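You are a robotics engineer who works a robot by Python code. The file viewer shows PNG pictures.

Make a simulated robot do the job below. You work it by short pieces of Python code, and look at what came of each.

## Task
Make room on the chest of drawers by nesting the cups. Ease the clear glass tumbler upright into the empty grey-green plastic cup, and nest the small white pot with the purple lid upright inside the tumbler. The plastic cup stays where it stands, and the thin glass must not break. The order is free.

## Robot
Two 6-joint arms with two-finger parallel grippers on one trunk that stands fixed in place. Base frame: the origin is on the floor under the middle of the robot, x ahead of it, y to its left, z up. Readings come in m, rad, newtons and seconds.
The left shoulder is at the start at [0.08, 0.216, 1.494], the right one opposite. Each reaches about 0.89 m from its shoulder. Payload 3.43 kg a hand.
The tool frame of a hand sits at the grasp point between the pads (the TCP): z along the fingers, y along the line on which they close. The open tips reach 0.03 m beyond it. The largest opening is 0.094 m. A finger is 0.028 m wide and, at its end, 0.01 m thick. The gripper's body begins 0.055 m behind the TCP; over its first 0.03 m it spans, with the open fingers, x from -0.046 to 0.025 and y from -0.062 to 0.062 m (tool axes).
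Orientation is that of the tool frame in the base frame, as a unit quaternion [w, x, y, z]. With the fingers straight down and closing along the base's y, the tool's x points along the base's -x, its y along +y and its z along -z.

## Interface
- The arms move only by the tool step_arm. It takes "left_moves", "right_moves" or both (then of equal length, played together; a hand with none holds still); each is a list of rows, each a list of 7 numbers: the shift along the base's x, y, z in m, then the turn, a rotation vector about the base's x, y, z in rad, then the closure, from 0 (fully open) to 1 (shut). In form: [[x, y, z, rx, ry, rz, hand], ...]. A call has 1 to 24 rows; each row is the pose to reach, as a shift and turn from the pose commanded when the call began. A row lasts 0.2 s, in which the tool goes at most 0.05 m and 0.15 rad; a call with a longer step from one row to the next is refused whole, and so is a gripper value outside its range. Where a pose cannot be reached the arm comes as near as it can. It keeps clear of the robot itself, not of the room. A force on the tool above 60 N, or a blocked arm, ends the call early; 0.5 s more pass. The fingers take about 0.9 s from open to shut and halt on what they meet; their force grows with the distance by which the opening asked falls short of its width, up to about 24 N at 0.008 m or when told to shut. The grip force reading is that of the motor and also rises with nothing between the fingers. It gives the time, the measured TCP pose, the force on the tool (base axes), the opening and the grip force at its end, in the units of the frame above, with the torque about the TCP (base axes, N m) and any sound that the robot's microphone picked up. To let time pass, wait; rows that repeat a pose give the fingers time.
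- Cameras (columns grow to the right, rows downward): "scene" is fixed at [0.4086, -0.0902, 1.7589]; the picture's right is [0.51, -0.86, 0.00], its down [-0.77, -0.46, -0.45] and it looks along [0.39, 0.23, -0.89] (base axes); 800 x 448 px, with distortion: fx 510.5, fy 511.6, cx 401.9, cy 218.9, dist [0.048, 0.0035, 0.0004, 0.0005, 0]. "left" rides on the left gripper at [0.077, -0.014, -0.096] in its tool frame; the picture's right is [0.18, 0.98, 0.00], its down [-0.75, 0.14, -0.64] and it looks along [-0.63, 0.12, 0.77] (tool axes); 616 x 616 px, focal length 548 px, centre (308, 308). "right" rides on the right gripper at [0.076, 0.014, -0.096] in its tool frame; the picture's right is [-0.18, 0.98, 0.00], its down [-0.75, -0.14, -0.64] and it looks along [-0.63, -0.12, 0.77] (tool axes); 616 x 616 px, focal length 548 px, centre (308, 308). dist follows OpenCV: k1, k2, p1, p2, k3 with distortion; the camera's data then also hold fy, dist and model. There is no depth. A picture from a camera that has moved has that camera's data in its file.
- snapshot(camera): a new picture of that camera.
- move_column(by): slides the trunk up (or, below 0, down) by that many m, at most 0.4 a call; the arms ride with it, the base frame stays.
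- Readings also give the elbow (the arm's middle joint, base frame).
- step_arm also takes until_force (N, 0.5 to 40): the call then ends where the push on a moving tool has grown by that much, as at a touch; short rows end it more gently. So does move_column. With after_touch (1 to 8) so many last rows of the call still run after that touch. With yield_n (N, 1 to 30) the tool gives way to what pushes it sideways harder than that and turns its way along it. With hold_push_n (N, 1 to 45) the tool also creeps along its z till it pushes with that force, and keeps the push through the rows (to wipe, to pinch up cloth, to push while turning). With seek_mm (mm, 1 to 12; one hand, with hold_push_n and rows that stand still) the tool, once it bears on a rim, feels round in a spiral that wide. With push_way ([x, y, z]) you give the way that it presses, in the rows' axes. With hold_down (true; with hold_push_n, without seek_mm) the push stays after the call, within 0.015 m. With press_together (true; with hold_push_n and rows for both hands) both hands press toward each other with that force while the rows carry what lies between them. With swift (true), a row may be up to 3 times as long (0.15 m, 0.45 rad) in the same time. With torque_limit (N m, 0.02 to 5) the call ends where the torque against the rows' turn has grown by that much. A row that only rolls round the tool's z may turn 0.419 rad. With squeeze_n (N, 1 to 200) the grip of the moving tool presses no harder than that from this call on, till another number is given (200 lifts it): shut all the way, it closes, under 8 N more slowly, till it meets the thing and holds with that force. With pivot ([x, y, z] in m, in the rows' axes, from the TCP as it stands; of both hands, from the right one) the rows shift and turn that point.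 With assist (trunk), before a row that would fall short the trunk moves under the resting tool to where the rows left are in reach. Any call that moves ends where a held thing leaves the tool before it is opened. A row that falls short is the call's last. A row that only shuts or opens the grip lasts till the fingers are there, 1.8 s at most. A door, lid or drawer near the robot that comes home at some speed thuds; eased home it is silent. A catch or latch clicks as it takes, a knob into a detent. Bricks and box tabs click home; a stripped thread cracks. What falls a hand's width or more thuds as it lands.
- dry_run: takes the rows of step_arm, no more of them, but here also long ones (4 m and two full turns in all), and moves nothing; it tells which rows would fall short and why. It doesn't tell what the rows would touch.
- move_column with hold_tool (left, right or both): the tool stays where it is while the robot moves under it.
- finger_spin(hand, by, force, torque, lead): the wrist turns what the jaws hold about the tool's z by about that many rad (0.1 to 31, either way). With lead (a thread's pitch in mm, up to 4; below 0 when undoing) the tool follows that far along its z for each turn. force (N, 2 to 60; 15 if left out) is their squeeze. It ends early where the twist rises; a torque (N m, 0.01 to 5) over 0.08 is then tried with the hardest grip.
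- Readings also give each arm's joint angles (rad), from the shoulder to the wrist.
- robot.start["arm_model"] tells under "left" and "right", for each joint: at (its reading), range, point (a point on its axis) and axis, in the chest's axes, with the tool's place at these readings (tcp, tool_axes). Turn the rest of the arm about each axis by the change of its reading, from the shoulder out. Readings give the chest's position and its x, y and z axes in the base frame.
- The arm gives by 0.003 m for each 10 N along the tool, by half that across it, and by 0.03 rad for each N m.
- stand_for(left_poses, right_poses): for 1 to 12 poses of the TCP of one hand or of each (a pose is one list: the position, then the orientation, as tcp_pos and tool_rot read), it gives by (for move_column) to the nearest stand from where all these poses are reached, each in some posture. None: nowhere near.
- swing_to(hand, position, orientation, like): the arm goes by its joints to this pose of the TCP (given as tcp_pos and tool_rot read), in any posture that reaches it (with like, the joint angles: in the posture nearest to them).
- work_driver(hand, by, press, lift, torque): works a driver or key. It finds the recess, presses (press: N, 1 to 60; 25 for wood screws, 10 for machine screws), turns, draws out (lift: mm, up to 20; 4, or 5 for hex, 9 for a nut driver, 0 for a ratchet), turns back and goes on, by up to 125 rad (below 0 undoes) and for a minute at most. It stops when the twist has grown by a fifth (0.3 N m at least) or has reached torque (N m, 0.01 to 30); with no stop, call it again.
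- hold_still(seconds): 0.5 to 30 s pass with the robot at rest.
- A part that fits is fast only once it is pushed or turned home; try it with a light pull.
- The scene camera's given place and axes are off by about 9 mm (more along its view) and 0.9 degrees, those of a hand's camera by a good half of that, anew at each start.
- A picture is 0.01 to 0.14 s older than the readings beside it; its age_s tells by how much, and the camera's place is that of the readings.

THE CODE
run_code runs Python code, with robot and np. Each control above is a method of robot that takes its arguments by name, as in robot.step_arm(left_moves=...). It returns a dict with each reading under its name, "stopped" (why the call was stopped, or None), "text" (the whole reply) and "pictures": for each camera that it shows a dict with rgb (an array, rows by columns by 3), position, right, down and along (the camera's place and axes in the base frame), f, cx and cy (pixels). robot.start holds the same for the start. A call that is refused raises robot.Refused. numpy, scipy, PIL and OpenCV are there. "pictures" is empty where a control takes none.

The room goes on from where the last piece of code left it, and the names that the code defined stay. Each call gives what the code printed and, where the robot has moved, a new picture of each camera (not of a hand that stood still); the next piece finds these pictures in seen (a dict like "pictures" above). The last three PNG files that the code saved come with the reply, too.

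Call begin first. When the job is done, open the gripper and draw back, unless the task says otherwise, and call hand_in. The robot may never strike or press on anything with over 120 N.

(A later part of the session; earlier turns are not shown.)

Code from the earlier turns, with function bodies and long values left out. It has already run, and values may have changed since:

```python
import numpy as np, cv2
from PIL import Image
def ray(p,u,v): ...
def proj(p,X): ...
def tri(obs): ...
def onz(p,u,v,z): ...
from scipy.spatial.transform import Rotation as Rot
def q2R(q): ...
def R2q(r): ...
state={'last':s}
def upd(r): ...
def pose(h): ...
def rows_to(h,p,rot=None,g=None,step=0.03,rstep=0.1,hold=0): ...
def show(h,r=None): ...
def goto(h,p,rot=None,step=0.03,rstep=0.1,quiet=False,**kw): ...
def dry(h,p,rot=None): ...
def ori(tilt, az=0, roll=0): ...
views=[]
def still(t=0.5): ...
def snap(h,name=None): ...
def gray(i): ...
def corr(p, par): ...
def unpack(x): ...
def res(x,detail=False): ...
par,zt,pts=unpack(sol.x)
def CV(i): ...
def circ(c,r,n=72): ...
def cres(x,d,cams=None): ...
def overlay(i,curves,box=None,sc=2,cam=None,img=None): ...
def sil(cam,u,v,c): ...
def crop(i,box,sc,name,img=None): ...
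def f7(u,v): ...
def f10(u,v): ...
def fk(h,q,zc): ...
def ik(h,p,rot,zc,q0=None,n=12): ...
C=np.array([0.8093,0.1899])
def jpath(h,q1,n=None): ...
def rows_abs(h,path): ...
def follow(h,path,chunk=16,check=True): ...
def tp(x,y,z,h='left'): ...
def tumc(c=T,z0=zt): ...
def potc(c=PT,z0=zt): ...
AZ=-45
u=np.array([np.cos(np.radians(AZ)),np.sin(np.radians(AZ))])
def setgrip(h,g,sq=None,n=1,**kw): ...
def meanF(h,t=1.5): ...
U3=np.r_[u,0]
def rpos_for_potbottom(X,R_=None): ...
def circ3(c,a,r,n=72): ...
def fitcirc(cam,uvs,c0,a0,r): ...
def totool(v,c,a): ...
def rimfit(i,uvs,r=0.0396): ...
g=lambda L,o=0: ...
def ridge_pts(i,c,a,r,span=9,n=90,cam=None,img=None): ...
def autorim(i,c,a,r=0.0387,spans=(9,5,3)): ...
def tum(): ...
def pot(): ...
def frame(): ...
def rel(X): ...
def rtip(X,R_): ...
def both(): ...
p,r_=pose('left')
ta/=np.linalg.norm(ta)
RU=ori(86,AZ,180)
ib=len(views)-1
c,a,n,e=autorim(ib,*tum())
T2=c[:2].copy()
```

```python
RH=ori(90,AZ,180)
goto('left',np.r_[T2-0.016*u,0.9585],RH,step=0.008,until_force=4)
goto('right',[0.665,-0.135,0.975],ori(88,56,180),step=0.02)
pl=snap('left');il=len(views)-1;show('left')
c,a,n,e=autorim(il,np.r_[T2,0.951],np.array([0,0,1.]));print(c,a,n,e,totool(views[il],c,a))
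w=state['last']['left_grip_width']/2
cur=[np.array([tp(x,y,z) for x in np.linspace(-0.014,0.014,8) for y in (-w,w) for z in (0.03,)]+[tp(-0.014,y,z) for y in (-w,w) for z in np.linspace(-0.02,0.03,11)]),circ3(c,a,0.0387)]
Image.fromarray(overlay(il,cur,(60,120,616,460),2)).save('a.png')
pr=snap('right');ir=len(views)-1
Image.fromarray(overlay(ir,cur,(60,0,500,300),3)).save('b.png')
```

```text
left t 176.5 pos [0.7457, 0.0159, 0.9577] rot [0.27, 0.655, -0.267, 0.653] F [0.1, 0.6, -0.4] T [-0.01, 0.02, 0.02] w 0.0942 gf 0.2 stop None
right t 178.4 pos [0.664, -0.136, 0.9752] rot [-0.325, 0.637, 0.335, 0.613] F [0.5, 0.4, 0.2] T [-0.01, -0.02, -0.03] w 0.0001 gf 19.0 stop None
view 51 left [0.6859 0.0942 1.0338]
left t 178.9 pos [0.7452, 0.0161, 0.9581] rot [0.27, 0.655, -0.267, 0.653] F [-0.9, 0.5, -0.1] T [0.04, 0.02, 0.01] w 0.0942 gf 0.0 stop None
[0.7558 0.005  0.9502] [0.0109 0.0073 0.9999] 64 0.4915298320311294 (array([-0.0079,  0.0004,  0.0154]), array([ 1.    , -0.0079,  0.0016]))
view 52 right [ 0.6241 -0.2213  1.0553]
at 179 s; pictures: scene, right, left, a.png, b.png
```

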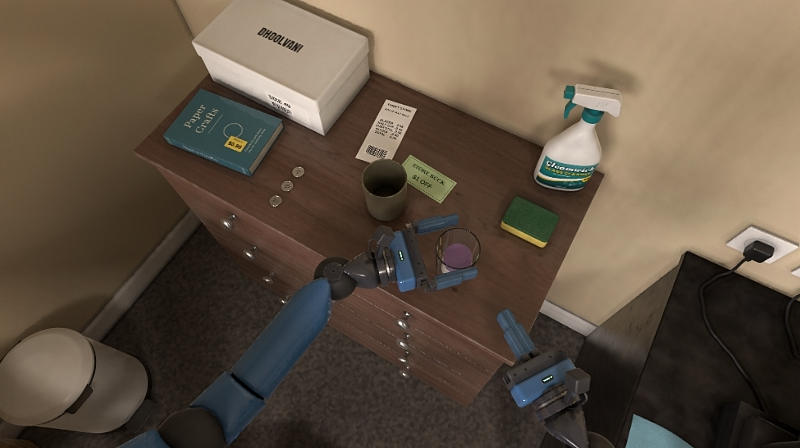

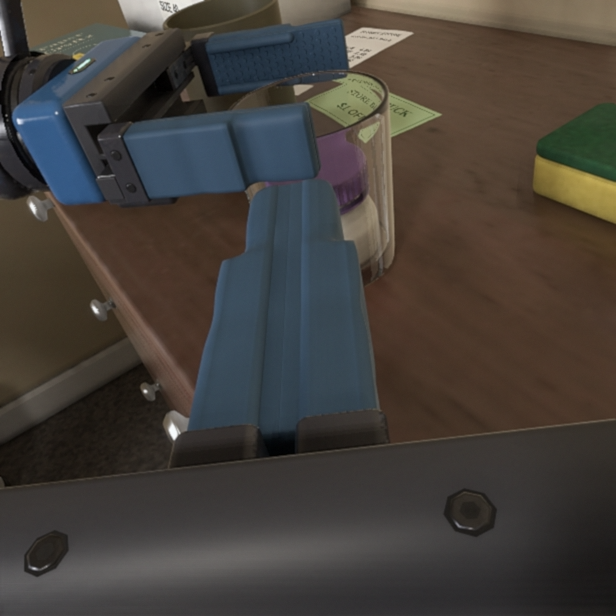

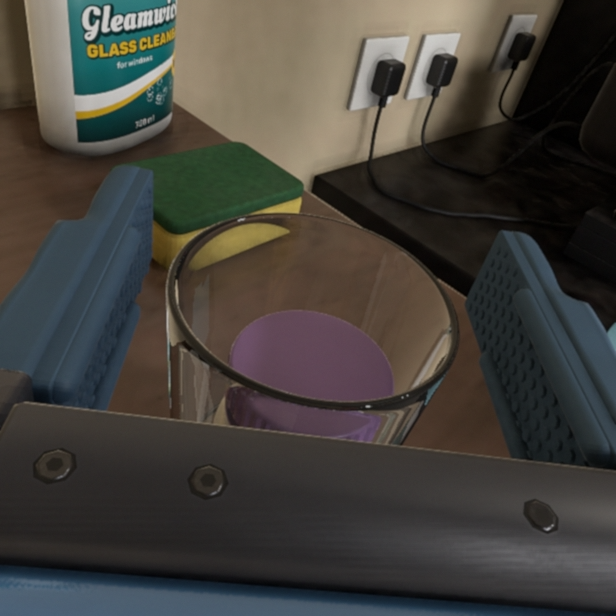

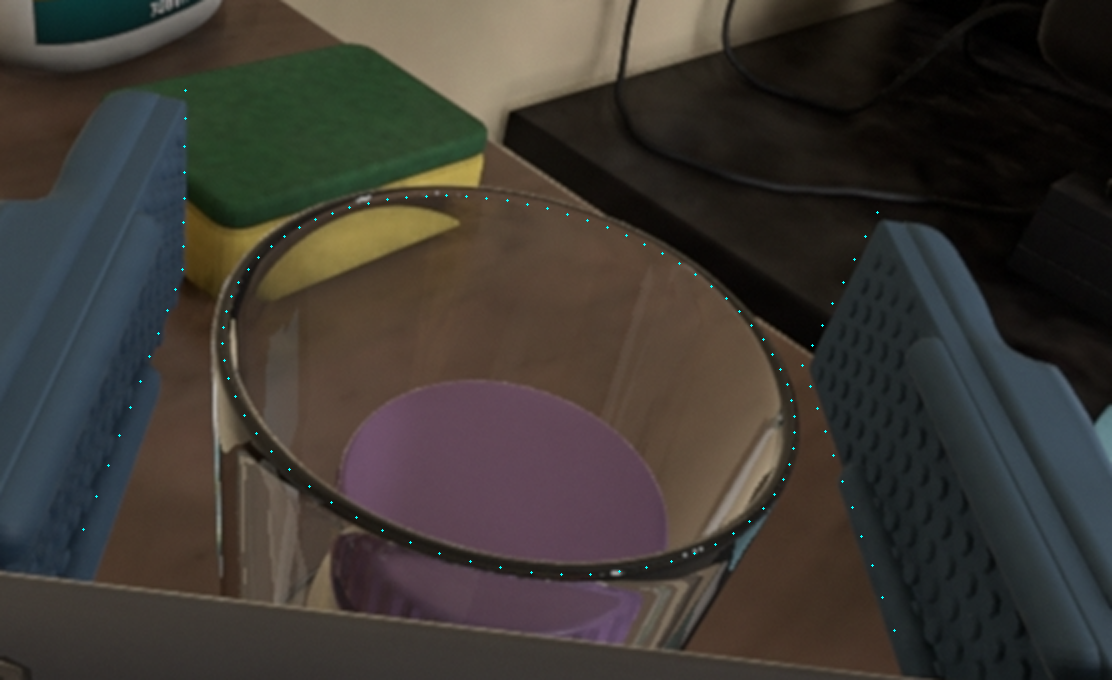

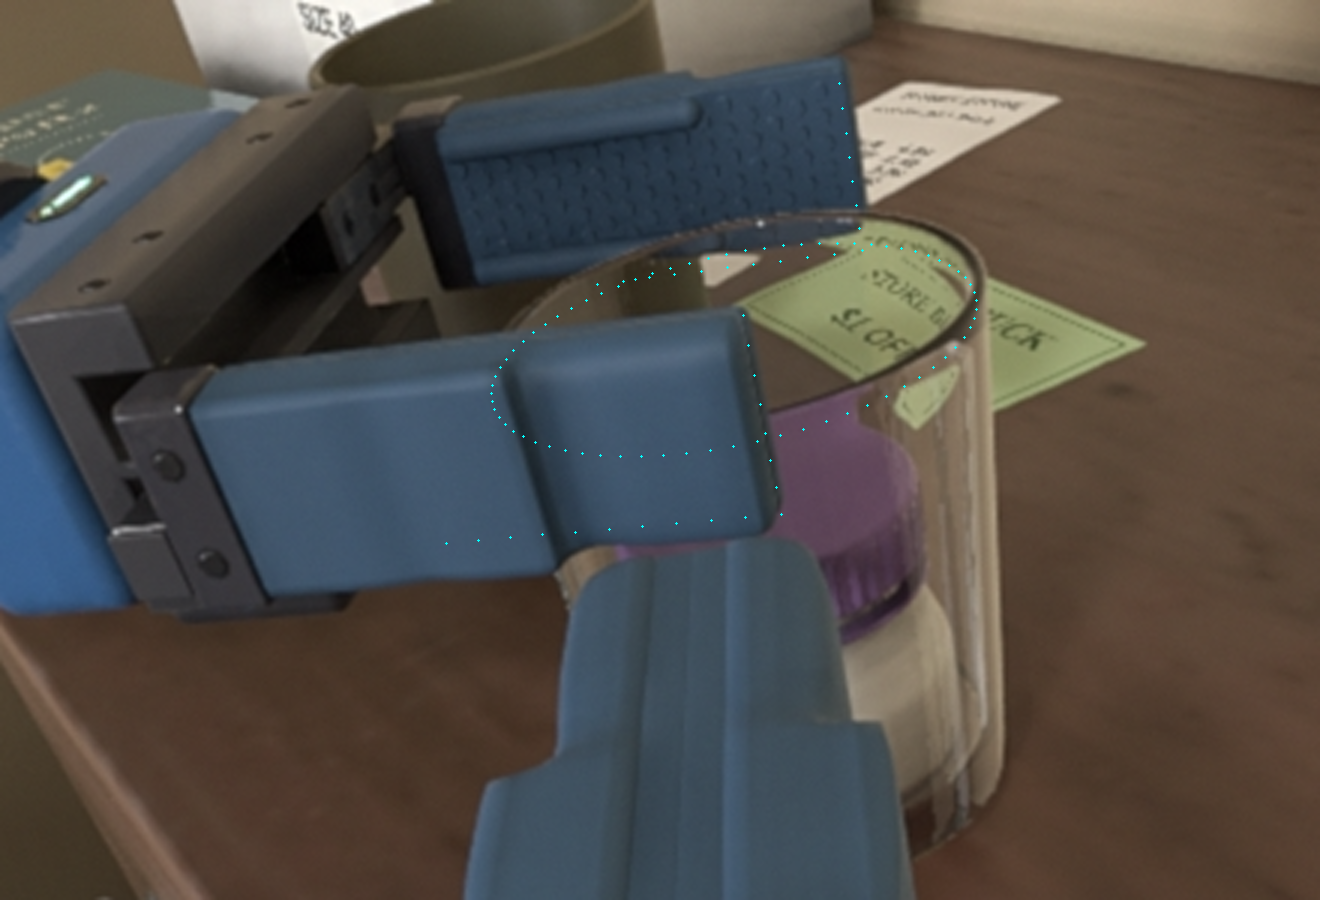

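```python
r=upd(robot.step_arm(left_moves=[[*(-0.0025*u),-0.0003,0,0,0,0.05]]*2,squeeze_n=6));show('left')
setgrip('left',1.0,6,n=4)
pl=snap('left');il=len(views)-1;show('left')
c,a,n,e=autorim(il,np.r_[T2,0.951],np.array([0,0,1.]));print(c,a,n,e,totool(views[il],c,a))
r=upd(robot.step_arm(left_moves=[[0,0,0.001*k,0,0,0,1.0] for k in range(1,7)]));show('left')
print(meanF('left',2))
pl2=snap('left');il2=len(views)-1
c,a,n,e=autorim(il2,c+[0,0,0.006],a);print(c,a,n,e,totool(views[il2],c,a))
Image.fromarray(np.vstack([p['rgb'][180:440,120:520] for p in (pl,pl2)])).resize((800,1040),Image.BICUBIC).save('a.png')
```

```text
left t 180.3 pos [0.7438, 0.0164, 0.9579] rot [0.27, 0.655, -0.267, 0.653] F [-0.4, -0.9, 0.1] T [0.02, 0.03, 0.01] w 0.0913 gf 0.0 stop None
left t 182.5 pos [0.7436, 0.0168, 0.9583] rot [0.272, 0.655, -0.267, 0.653] F [-0.1, 0.3, 3.4] T [-0.01, -0.02, -0.01] w 0.0797 gf 7.2 stop None
view 53 left [0.6848 0.0955 1.0334]
left t 183.0 pos [0.7436, 0.0168, 0.9583] rot [0.271, 0.655, -0.268, 0.653] F [-0.3, -0.1, 3.7] T [0.01, 0.0, -0.03] w 0.0797 gf 7.0 stop None
[0.7555 0.0044 0.9517] [0.0271 0.0583 0.9979] 62 0.7502248967020415 (array([-0.0066,  0.0003,  0.0172]), array([ 0.9982, -0.0555, -0.0229]))
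left t 184.5 pos [0.7438, 0.0183, 0.9612] rot [0.271, 0.656, -0.267, 0.651] F [0.1, -0.1, -2.9] T [0.05, 0.05, -0.02] w 0.0797 gf 7.2 stop None
[-0.04  0.11 -3.09]
view 54 left [0.685  0.0963 1.0369]
[0.7554 0.005  0.9548] [0.0203 0.0586 0.9981] 62 0.8033897449630832 (array([-0.0062,  0.0012,  0.0177]), array([ 0.9982, -0.0512, -0.031 ]))
at 187 s; pictures: scene, left, a.png
```

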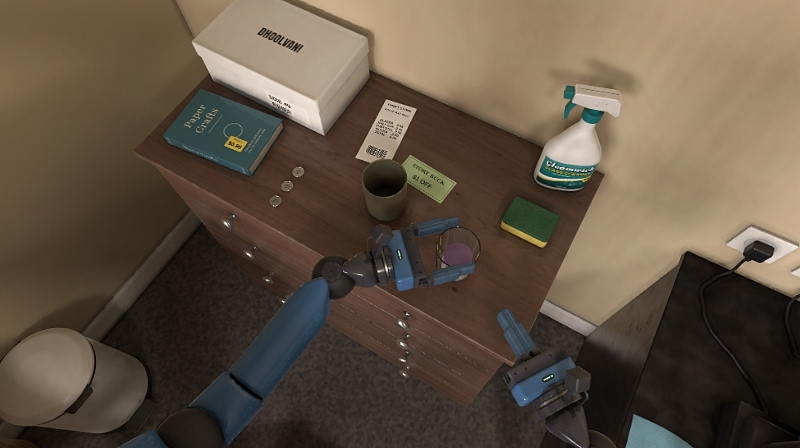

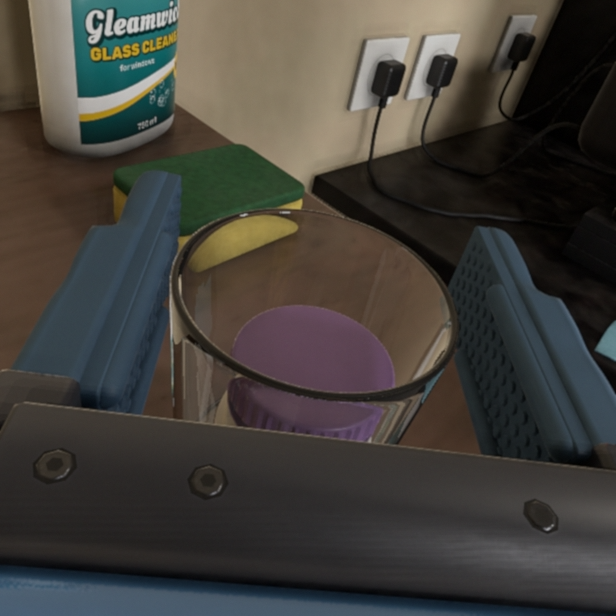

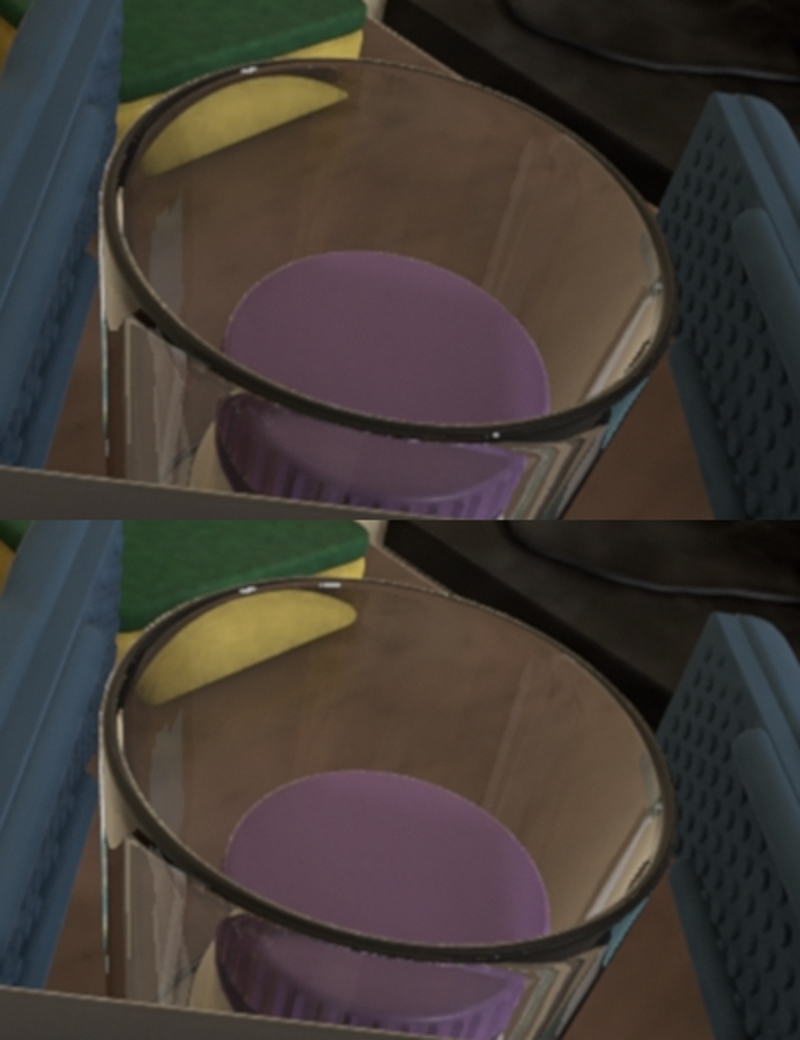

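```python
tc=np.array([-0.007,0.0003,0.0175]);ta=np.array([1.0,0,0])
zc=state['last']['chest position'][2]
for z in (1.072,0.97): print(ik('left',np.r_[C-0.0175*u,z],RH,zc,q0=state['last']['left_joint angles']))
p,r_=pose('left')
goto('left',[p[0],p[1],1.074],RH,step=0.008)
dry('left',np.r_[C-0.0175*u,1.074],RH)
pl=snap('left');il=len(views)-1
c,a,n,e=autorim(il,*tum());print(c,a,n,e,totool(views[il],c,a))
```

```text
[array([ 0.226 ,  0.7295,  0.    ,  1.0558,  1.4381, -1.0257,  1.8228])]
[array([ 0.2261,  0.7659,  0.    ,  0.6663,  1.6568, -1.0174,  1.408 ])]
left t 191.0 pos [0.7426, 0.0174, 1.0771] rot [0.27, 0.653, -0.269, 0.655] F [0.0, 0.3, -3.2] T [0.05, 0.05, 0.01] w 0.0797 gf 6.5 stop None
every row is in reach
view 55 left [0.6852 0.0961 1.151 ]
[0.7559 0.0055 1.0698] [0.0134 0.0391 0.9991] 61 0.5408772203688706 (array([-0.0072, -0.0008,  0.0178]), array([ 0.9993, -0.0349, -0.0125]))
at 192 s; pictures: scene, left
```

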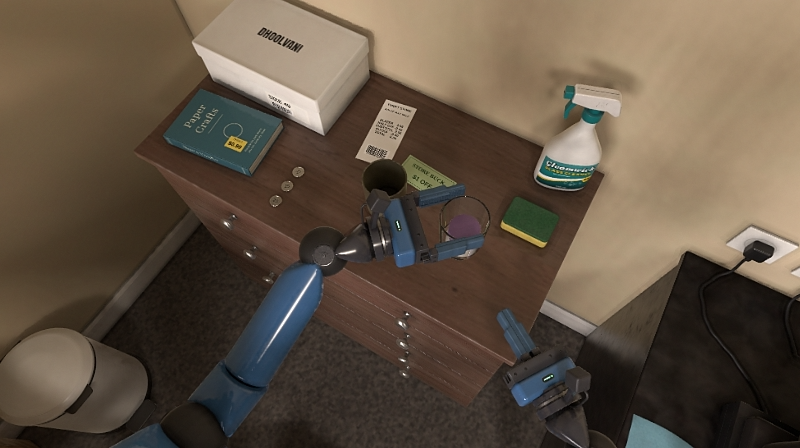

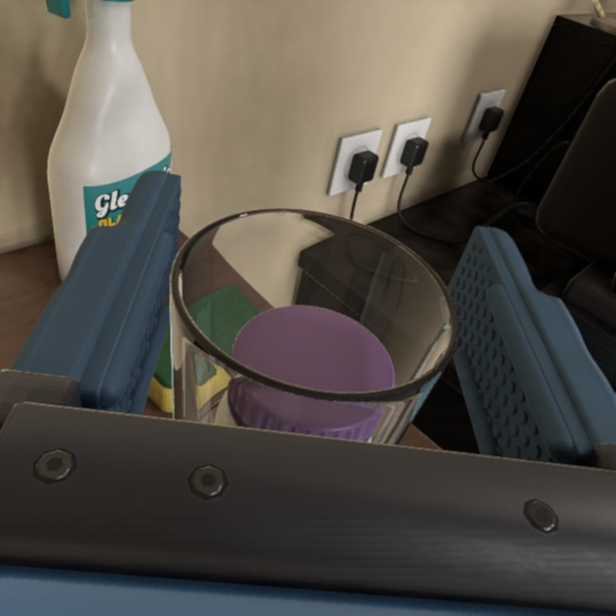

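```python
goto('left',np.r_[C-0.0175*u,1.075],RH,step=0.01)
setgrip('right',0.0,200)
dry('right',[0.725,0.025,1.045],ori(95,57,180))
goto('right',[0.725,0.025,1.045],ori(95,57,180),step=0.025)
def look():
    pl=snap('left');il=len(views)-1
    pr=snap('right');ir=len(views)-1
    M,A=tum()
    cur=[circ3(M,A,0.0392),circ3(M-0.093*A,A,0.0345),circ(np.r_[C,0.9588],0.0428),circ(np.r_[C,zt],0.039)]
    Image.fromarray(overlay(ir,cur,(130,0,490,420),3)).save('b.png')
    ps=snap('scene');Image.fromarray(overlay(len(views)-1,cur,(330,100,450,230),8)).save('c.png')
    print('rim',M,'bottom',M-0.093*A,'cup',C)
    return il,ir
il,ir=look()
```

```text
left t 196.1 pos [0.7972, 0.202, 1.0741] rot [0.273, 0.653, -0.271, 0.653] F [0.3, 1.0, -3.4] T [0.03, 0.04, 0.0] w 0.0797 gf 6.6 stop None
right t 198.2 pos [0.6637, -0.1348, 0.9739] rot [-0.328, 0.634, 0.337, 0.613] F [0.5, 0.0, -0.2] T [0.01, 0.01, 0.03] w 0.0939 gf 0.1 stop None
every row is in reach
right t 200.3 pos [0.7269, 0.0245, 1.0466] rot [-0.352, 0.595, 0.325, 0.646] F [0.9, 0.6, 0.0] T [-0.03, -0.01, 0.0] w 0.0939 gf 0.0 stop None
view 56 left [0.739  0.2808 1.1495]
view 57 right [ 0.6829 -0.0695  1.1149]
view 58 scene [ 0.4086 -0.0902  1.7589]
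rim [0.8094 0.189  1.0669] bottom [0.8093 0.1888 0.9739] cup [0.8093 0.1899]
at 202 s; pictures: scene, right, left, b.png, c.png
```

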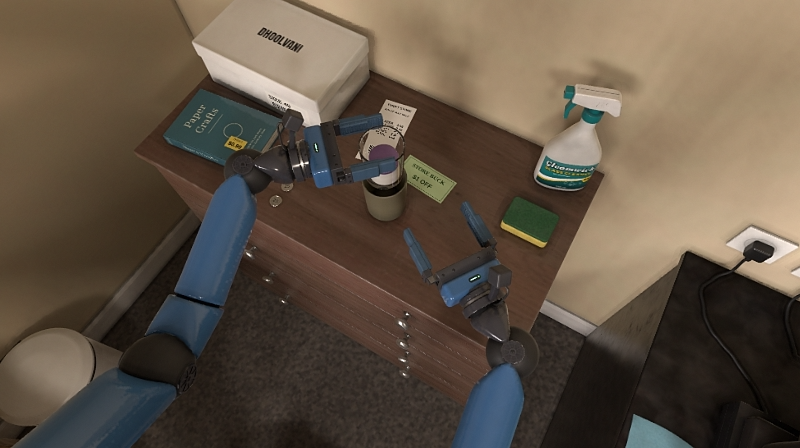

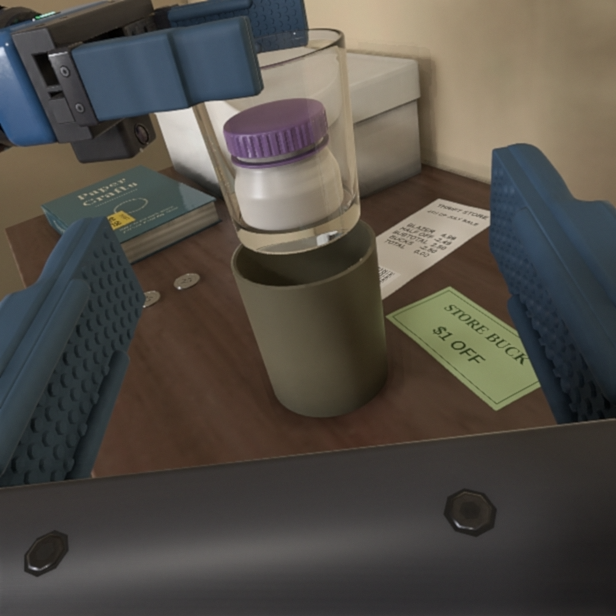

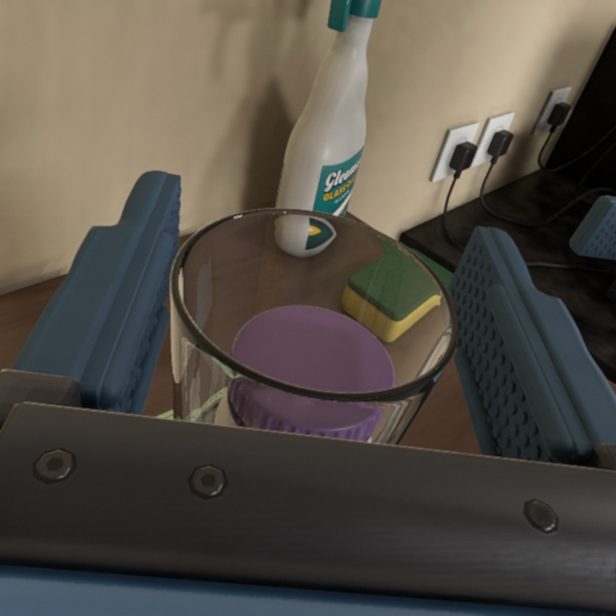

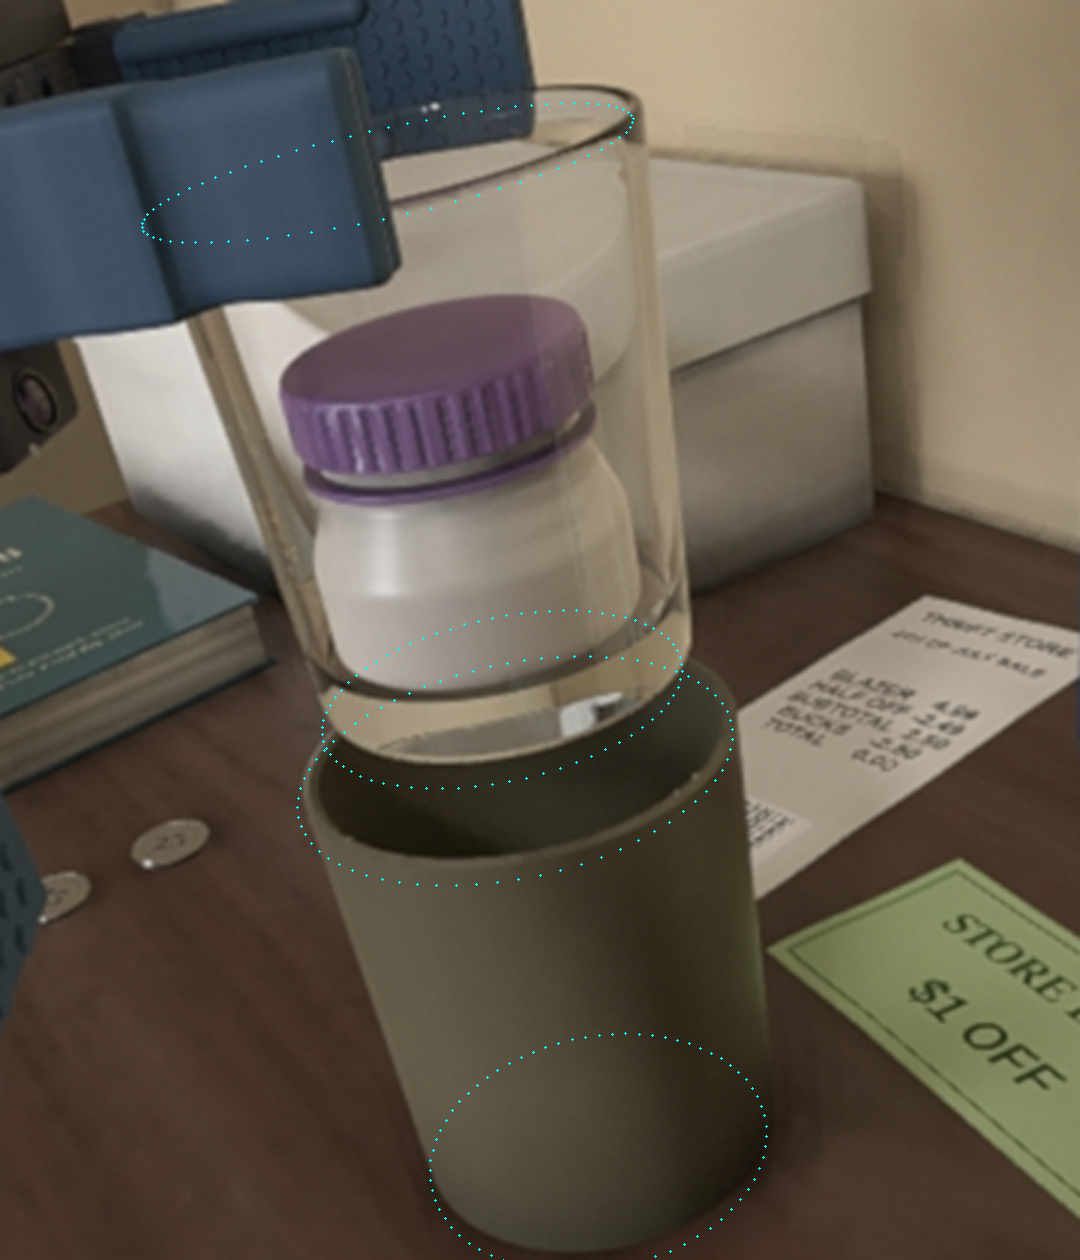

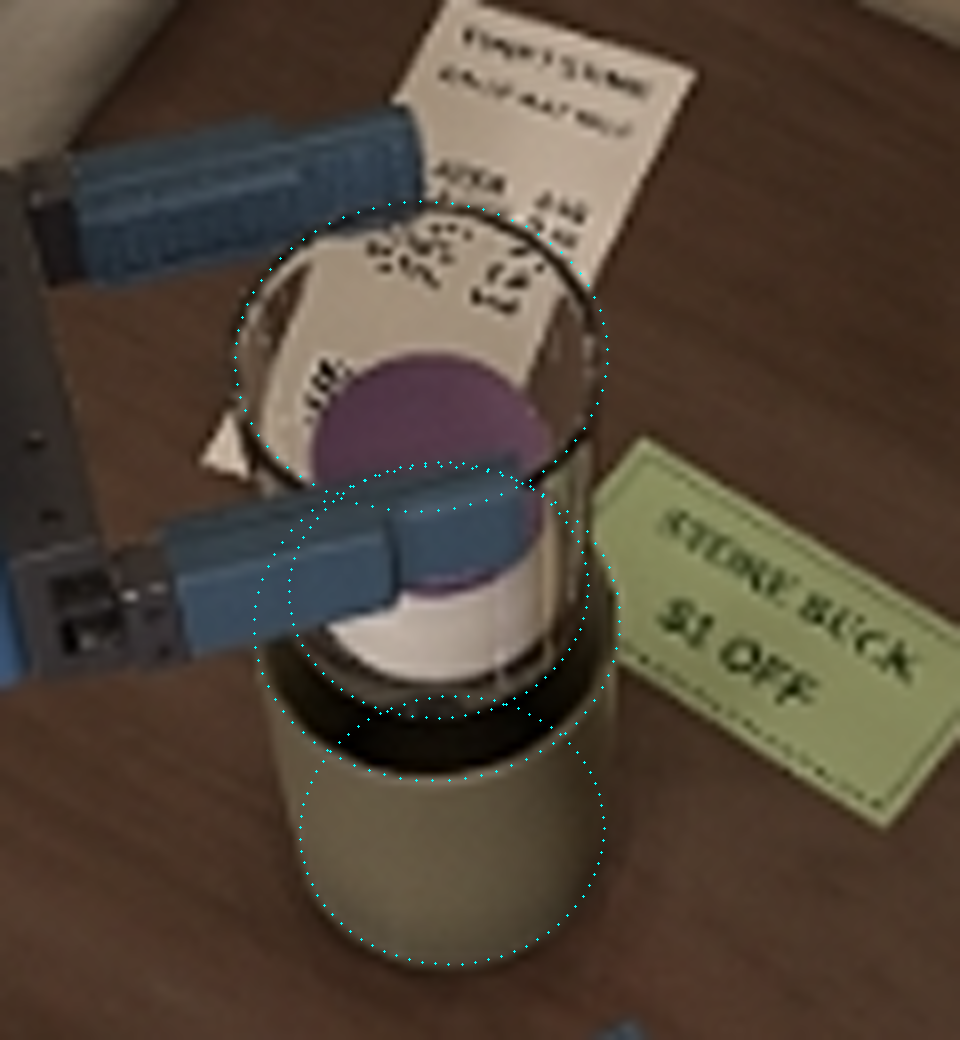

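```python
r=upd(robot.step_arm(left_moves=[[0,0.0005*min(1,k/4),-0.003*k,0,0,0,1.0] for k in range(1,18)],until_force=2.0));show('left')
print(meanF('left'))
il,ir=look()
```

```text
left t 205.5 pos [0.7972, 0.2032, 1.0226] rot [0.272, 0.653, -0.271, 0.653] F [0.8, -0.5, -2.9] T [0.05, 0.08, 0.01] w 0.0797 gf 6.7 stop None
[-0.01 -0.2  -2.88]
view 59 left [0.7403 0.2815 1.0978]
view 60 right [ 0.6829 -0.0695  1.115 ]
view 61 scene [ 0.4086 -0.0902  1.7589]
rim [0.8094 0.1904 1.0158] bottom [0.8094 0.1903 0.9228] cup [0.8093 0.1899]
at 209 s; pictures: scene, left, b.png, c.png
```

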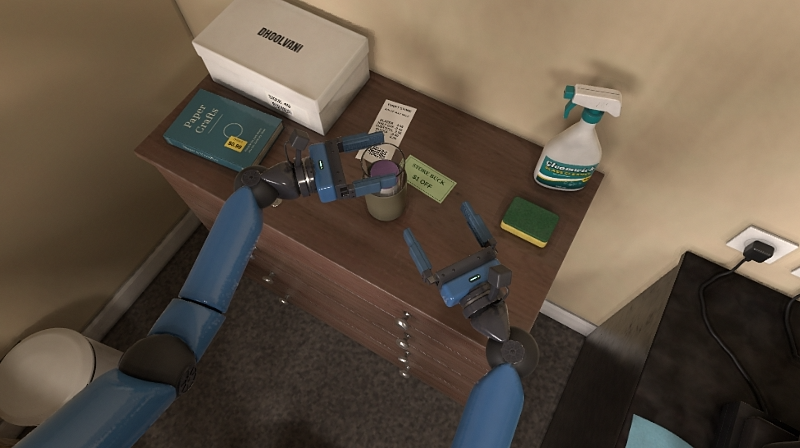

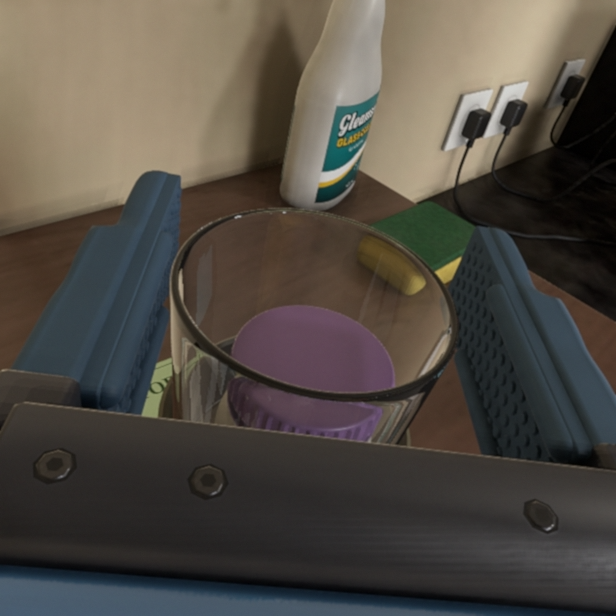

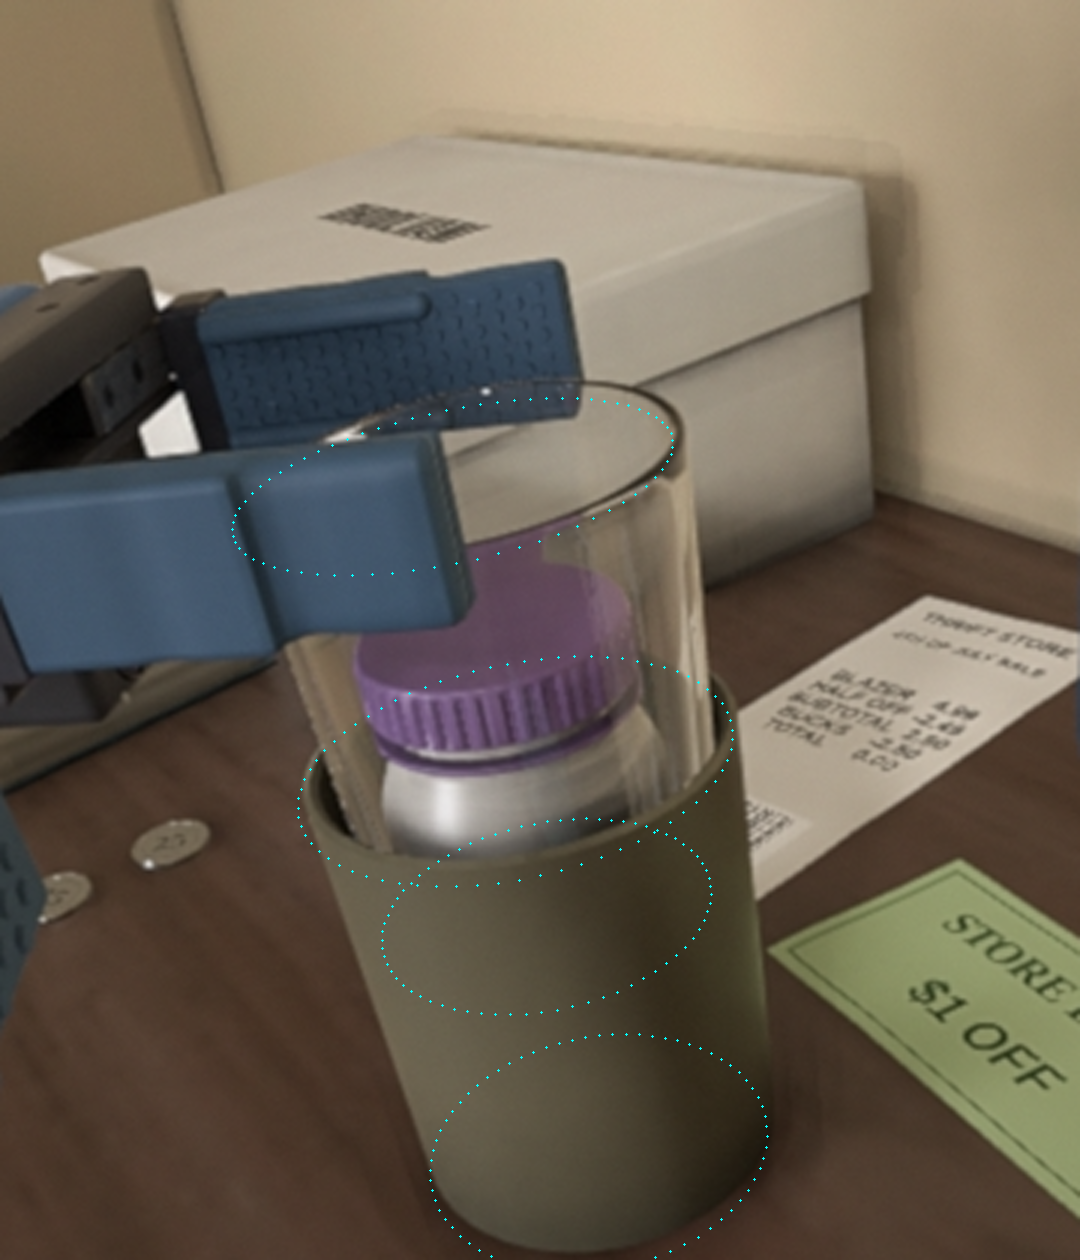

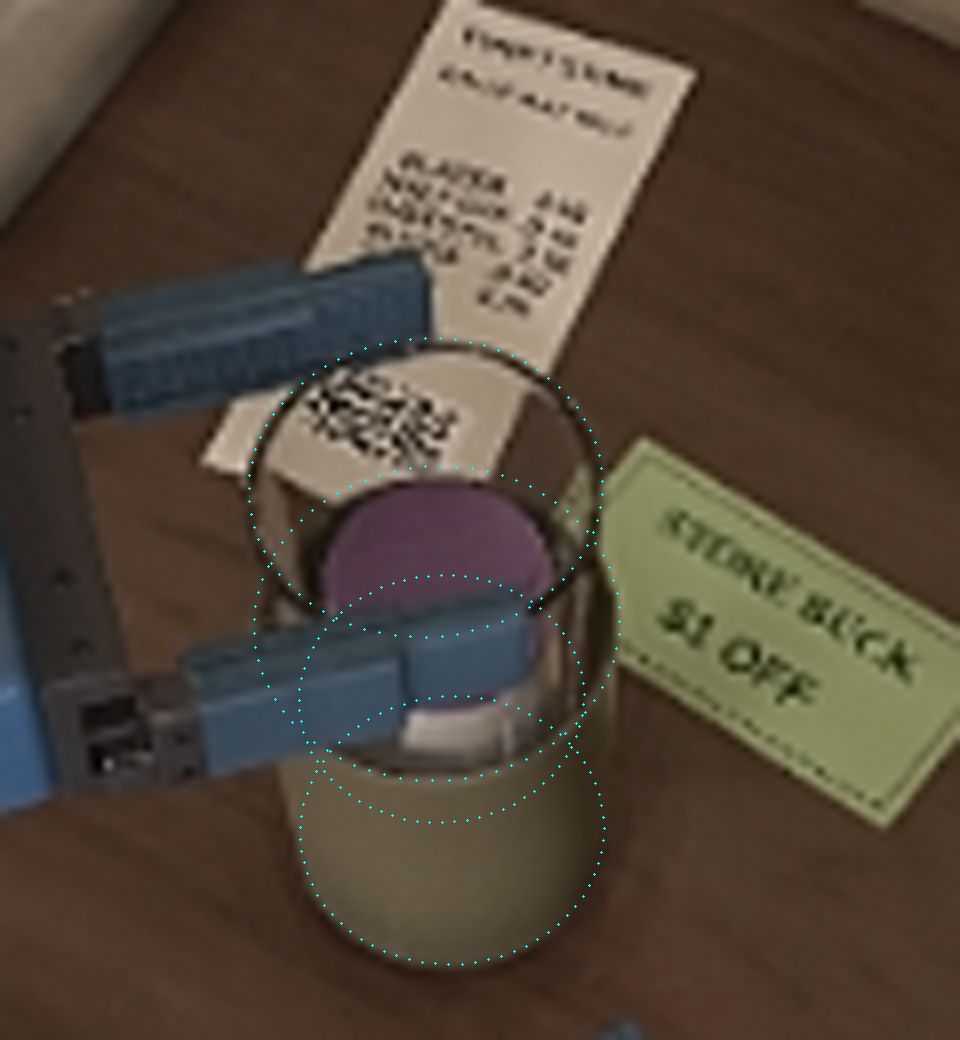

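```python
r=upd(robot.step_arm(left_moves=[[*(-0.0006*u*min(1,k/4)),-0.002*k,0,0,0,1.0] for k in range(1,15)],until_force=2.0));show('left')
print(meanF('left'))
il,ir=look()
crop(il,(120,180,520,460),3,'a.png')
```

```text
left t 211.8 pos [0.7961, 0.2035, 0.9934] rot [0.273, 0.653, -0.271, 0.653] F [-0.5, 0.8, -3.3] T [0.04, 0.04, 0.03] w 0.0797 gf 7.3 stop None
[-0.03  0.08 -2.51]
view 62 left [0.7397 0.2828 1.0702]
view 63 right [ 0.6829 -0.0695  1.115 ]
view 64 scene [ 0.4086 -0.0902  1.7589]
rim [0.8082 0.1908 0.9866] bottom [0.8081 0.1907 0.8936] cup [0.8093 0.1899]
at 215 s; pictures: scene, left, b.png, c.png, a.png
```

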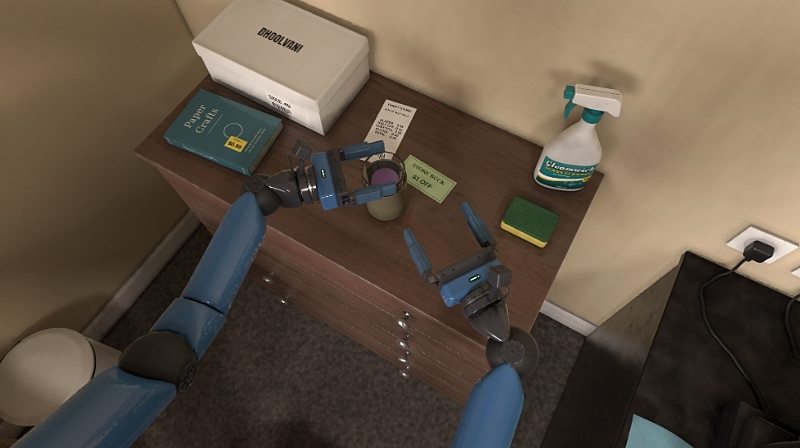

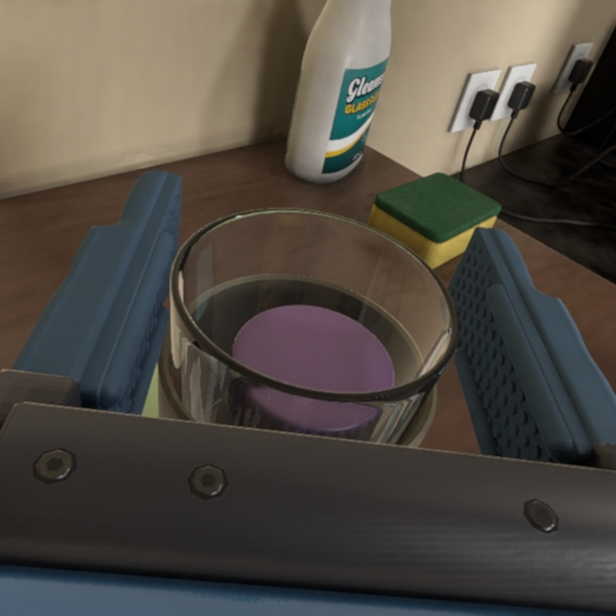

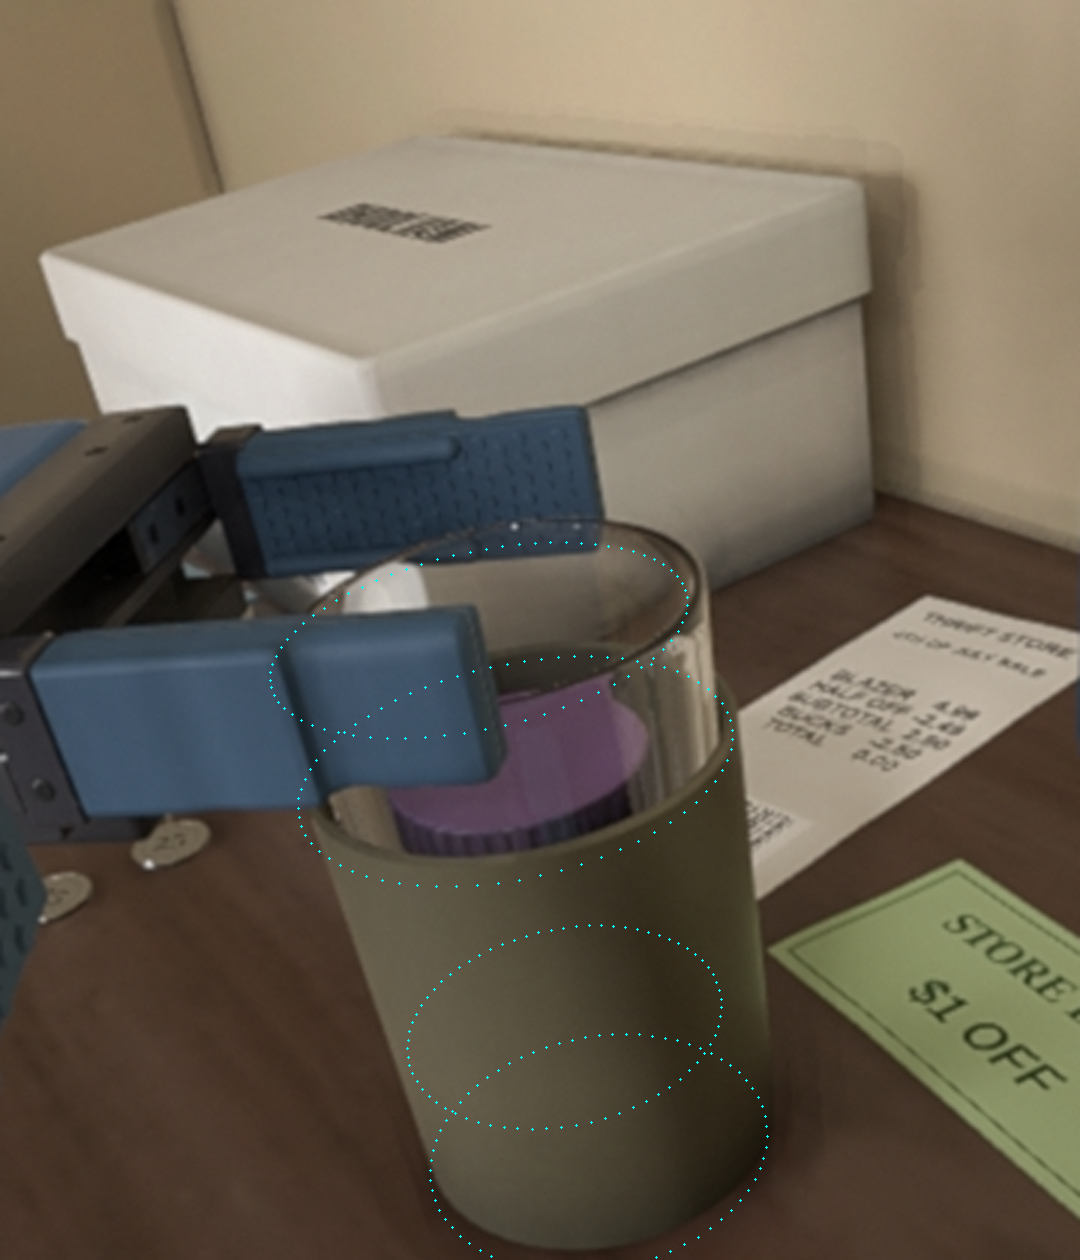

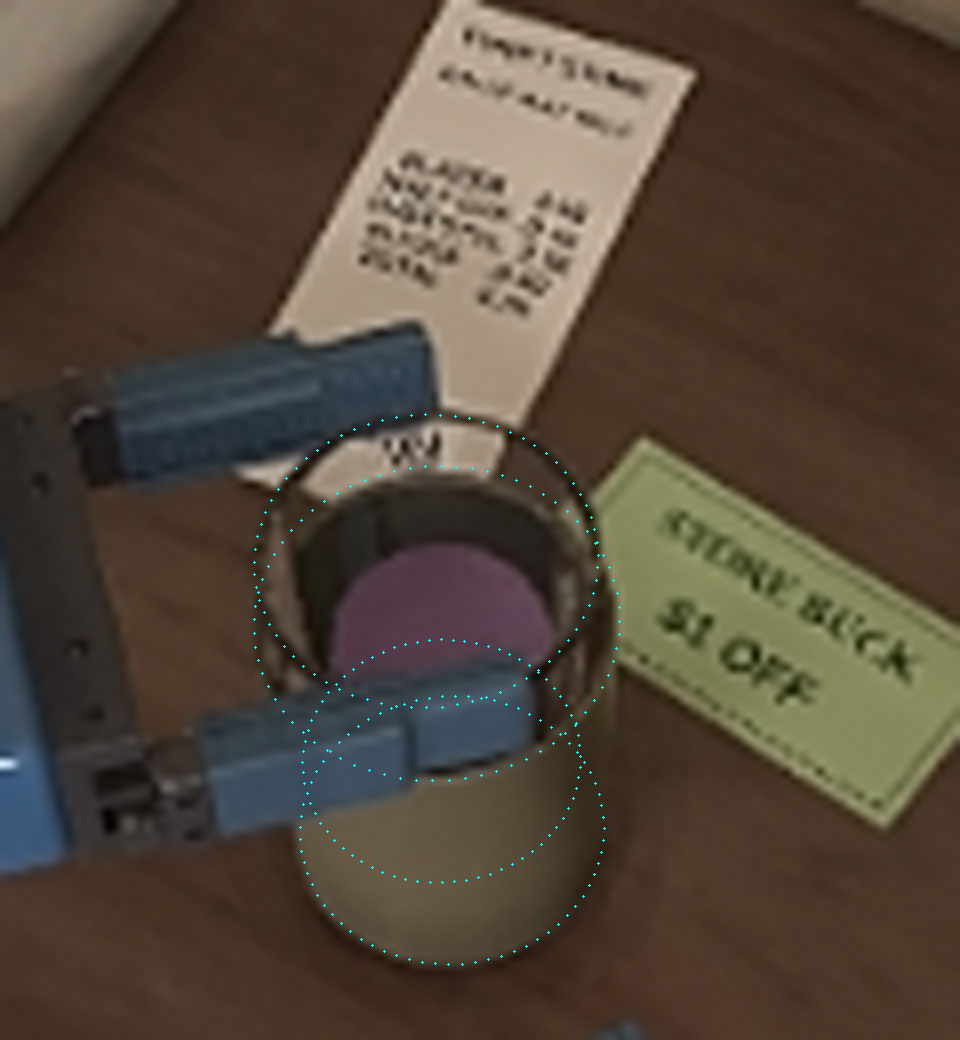

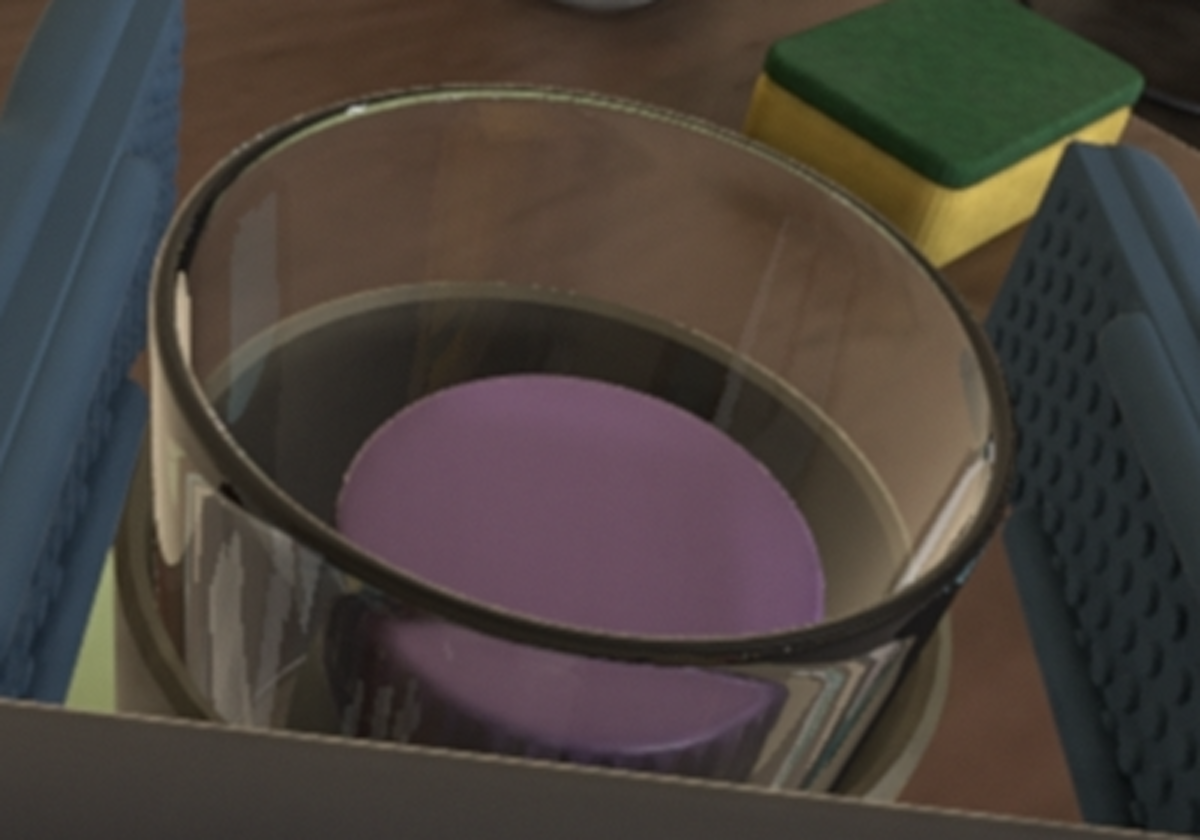

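```python
r=upd(robot.step_arm(left_moves=[[0,0,-0.001*k,0,0,0,1.0] for k in range(1,18)],until_force=2.0));show('left')
print(meanF('left'))
il,ir=look()
crop(il,(120,180,520,460),3,'a.png')
```

```text
left t 218.6 pos [0.7956, 0.2033, 0.9773] rot [0.273, 0.653, -0.27, 0.653] F [0.0, 0.2, -2.9] T [0.02, 0.06, 0.02] w 0.0797 gf 7.6 stop None
[ 0.14  0.18 -2.73]
view 65 left [0.7392 0.2811 1.0524]
view 66 right [ 0.6829 -0.0695  1.115 ]
view 67 scene [ 0.4086 -0.0902  1.7589]
rim [0.8077 0.1906 0.9703] bottom [0.8077 0.1905 0.8773] cup [0.8093 0.1899]
at 222 s; pictures: scene, left, b.png, c.png, a.png
```

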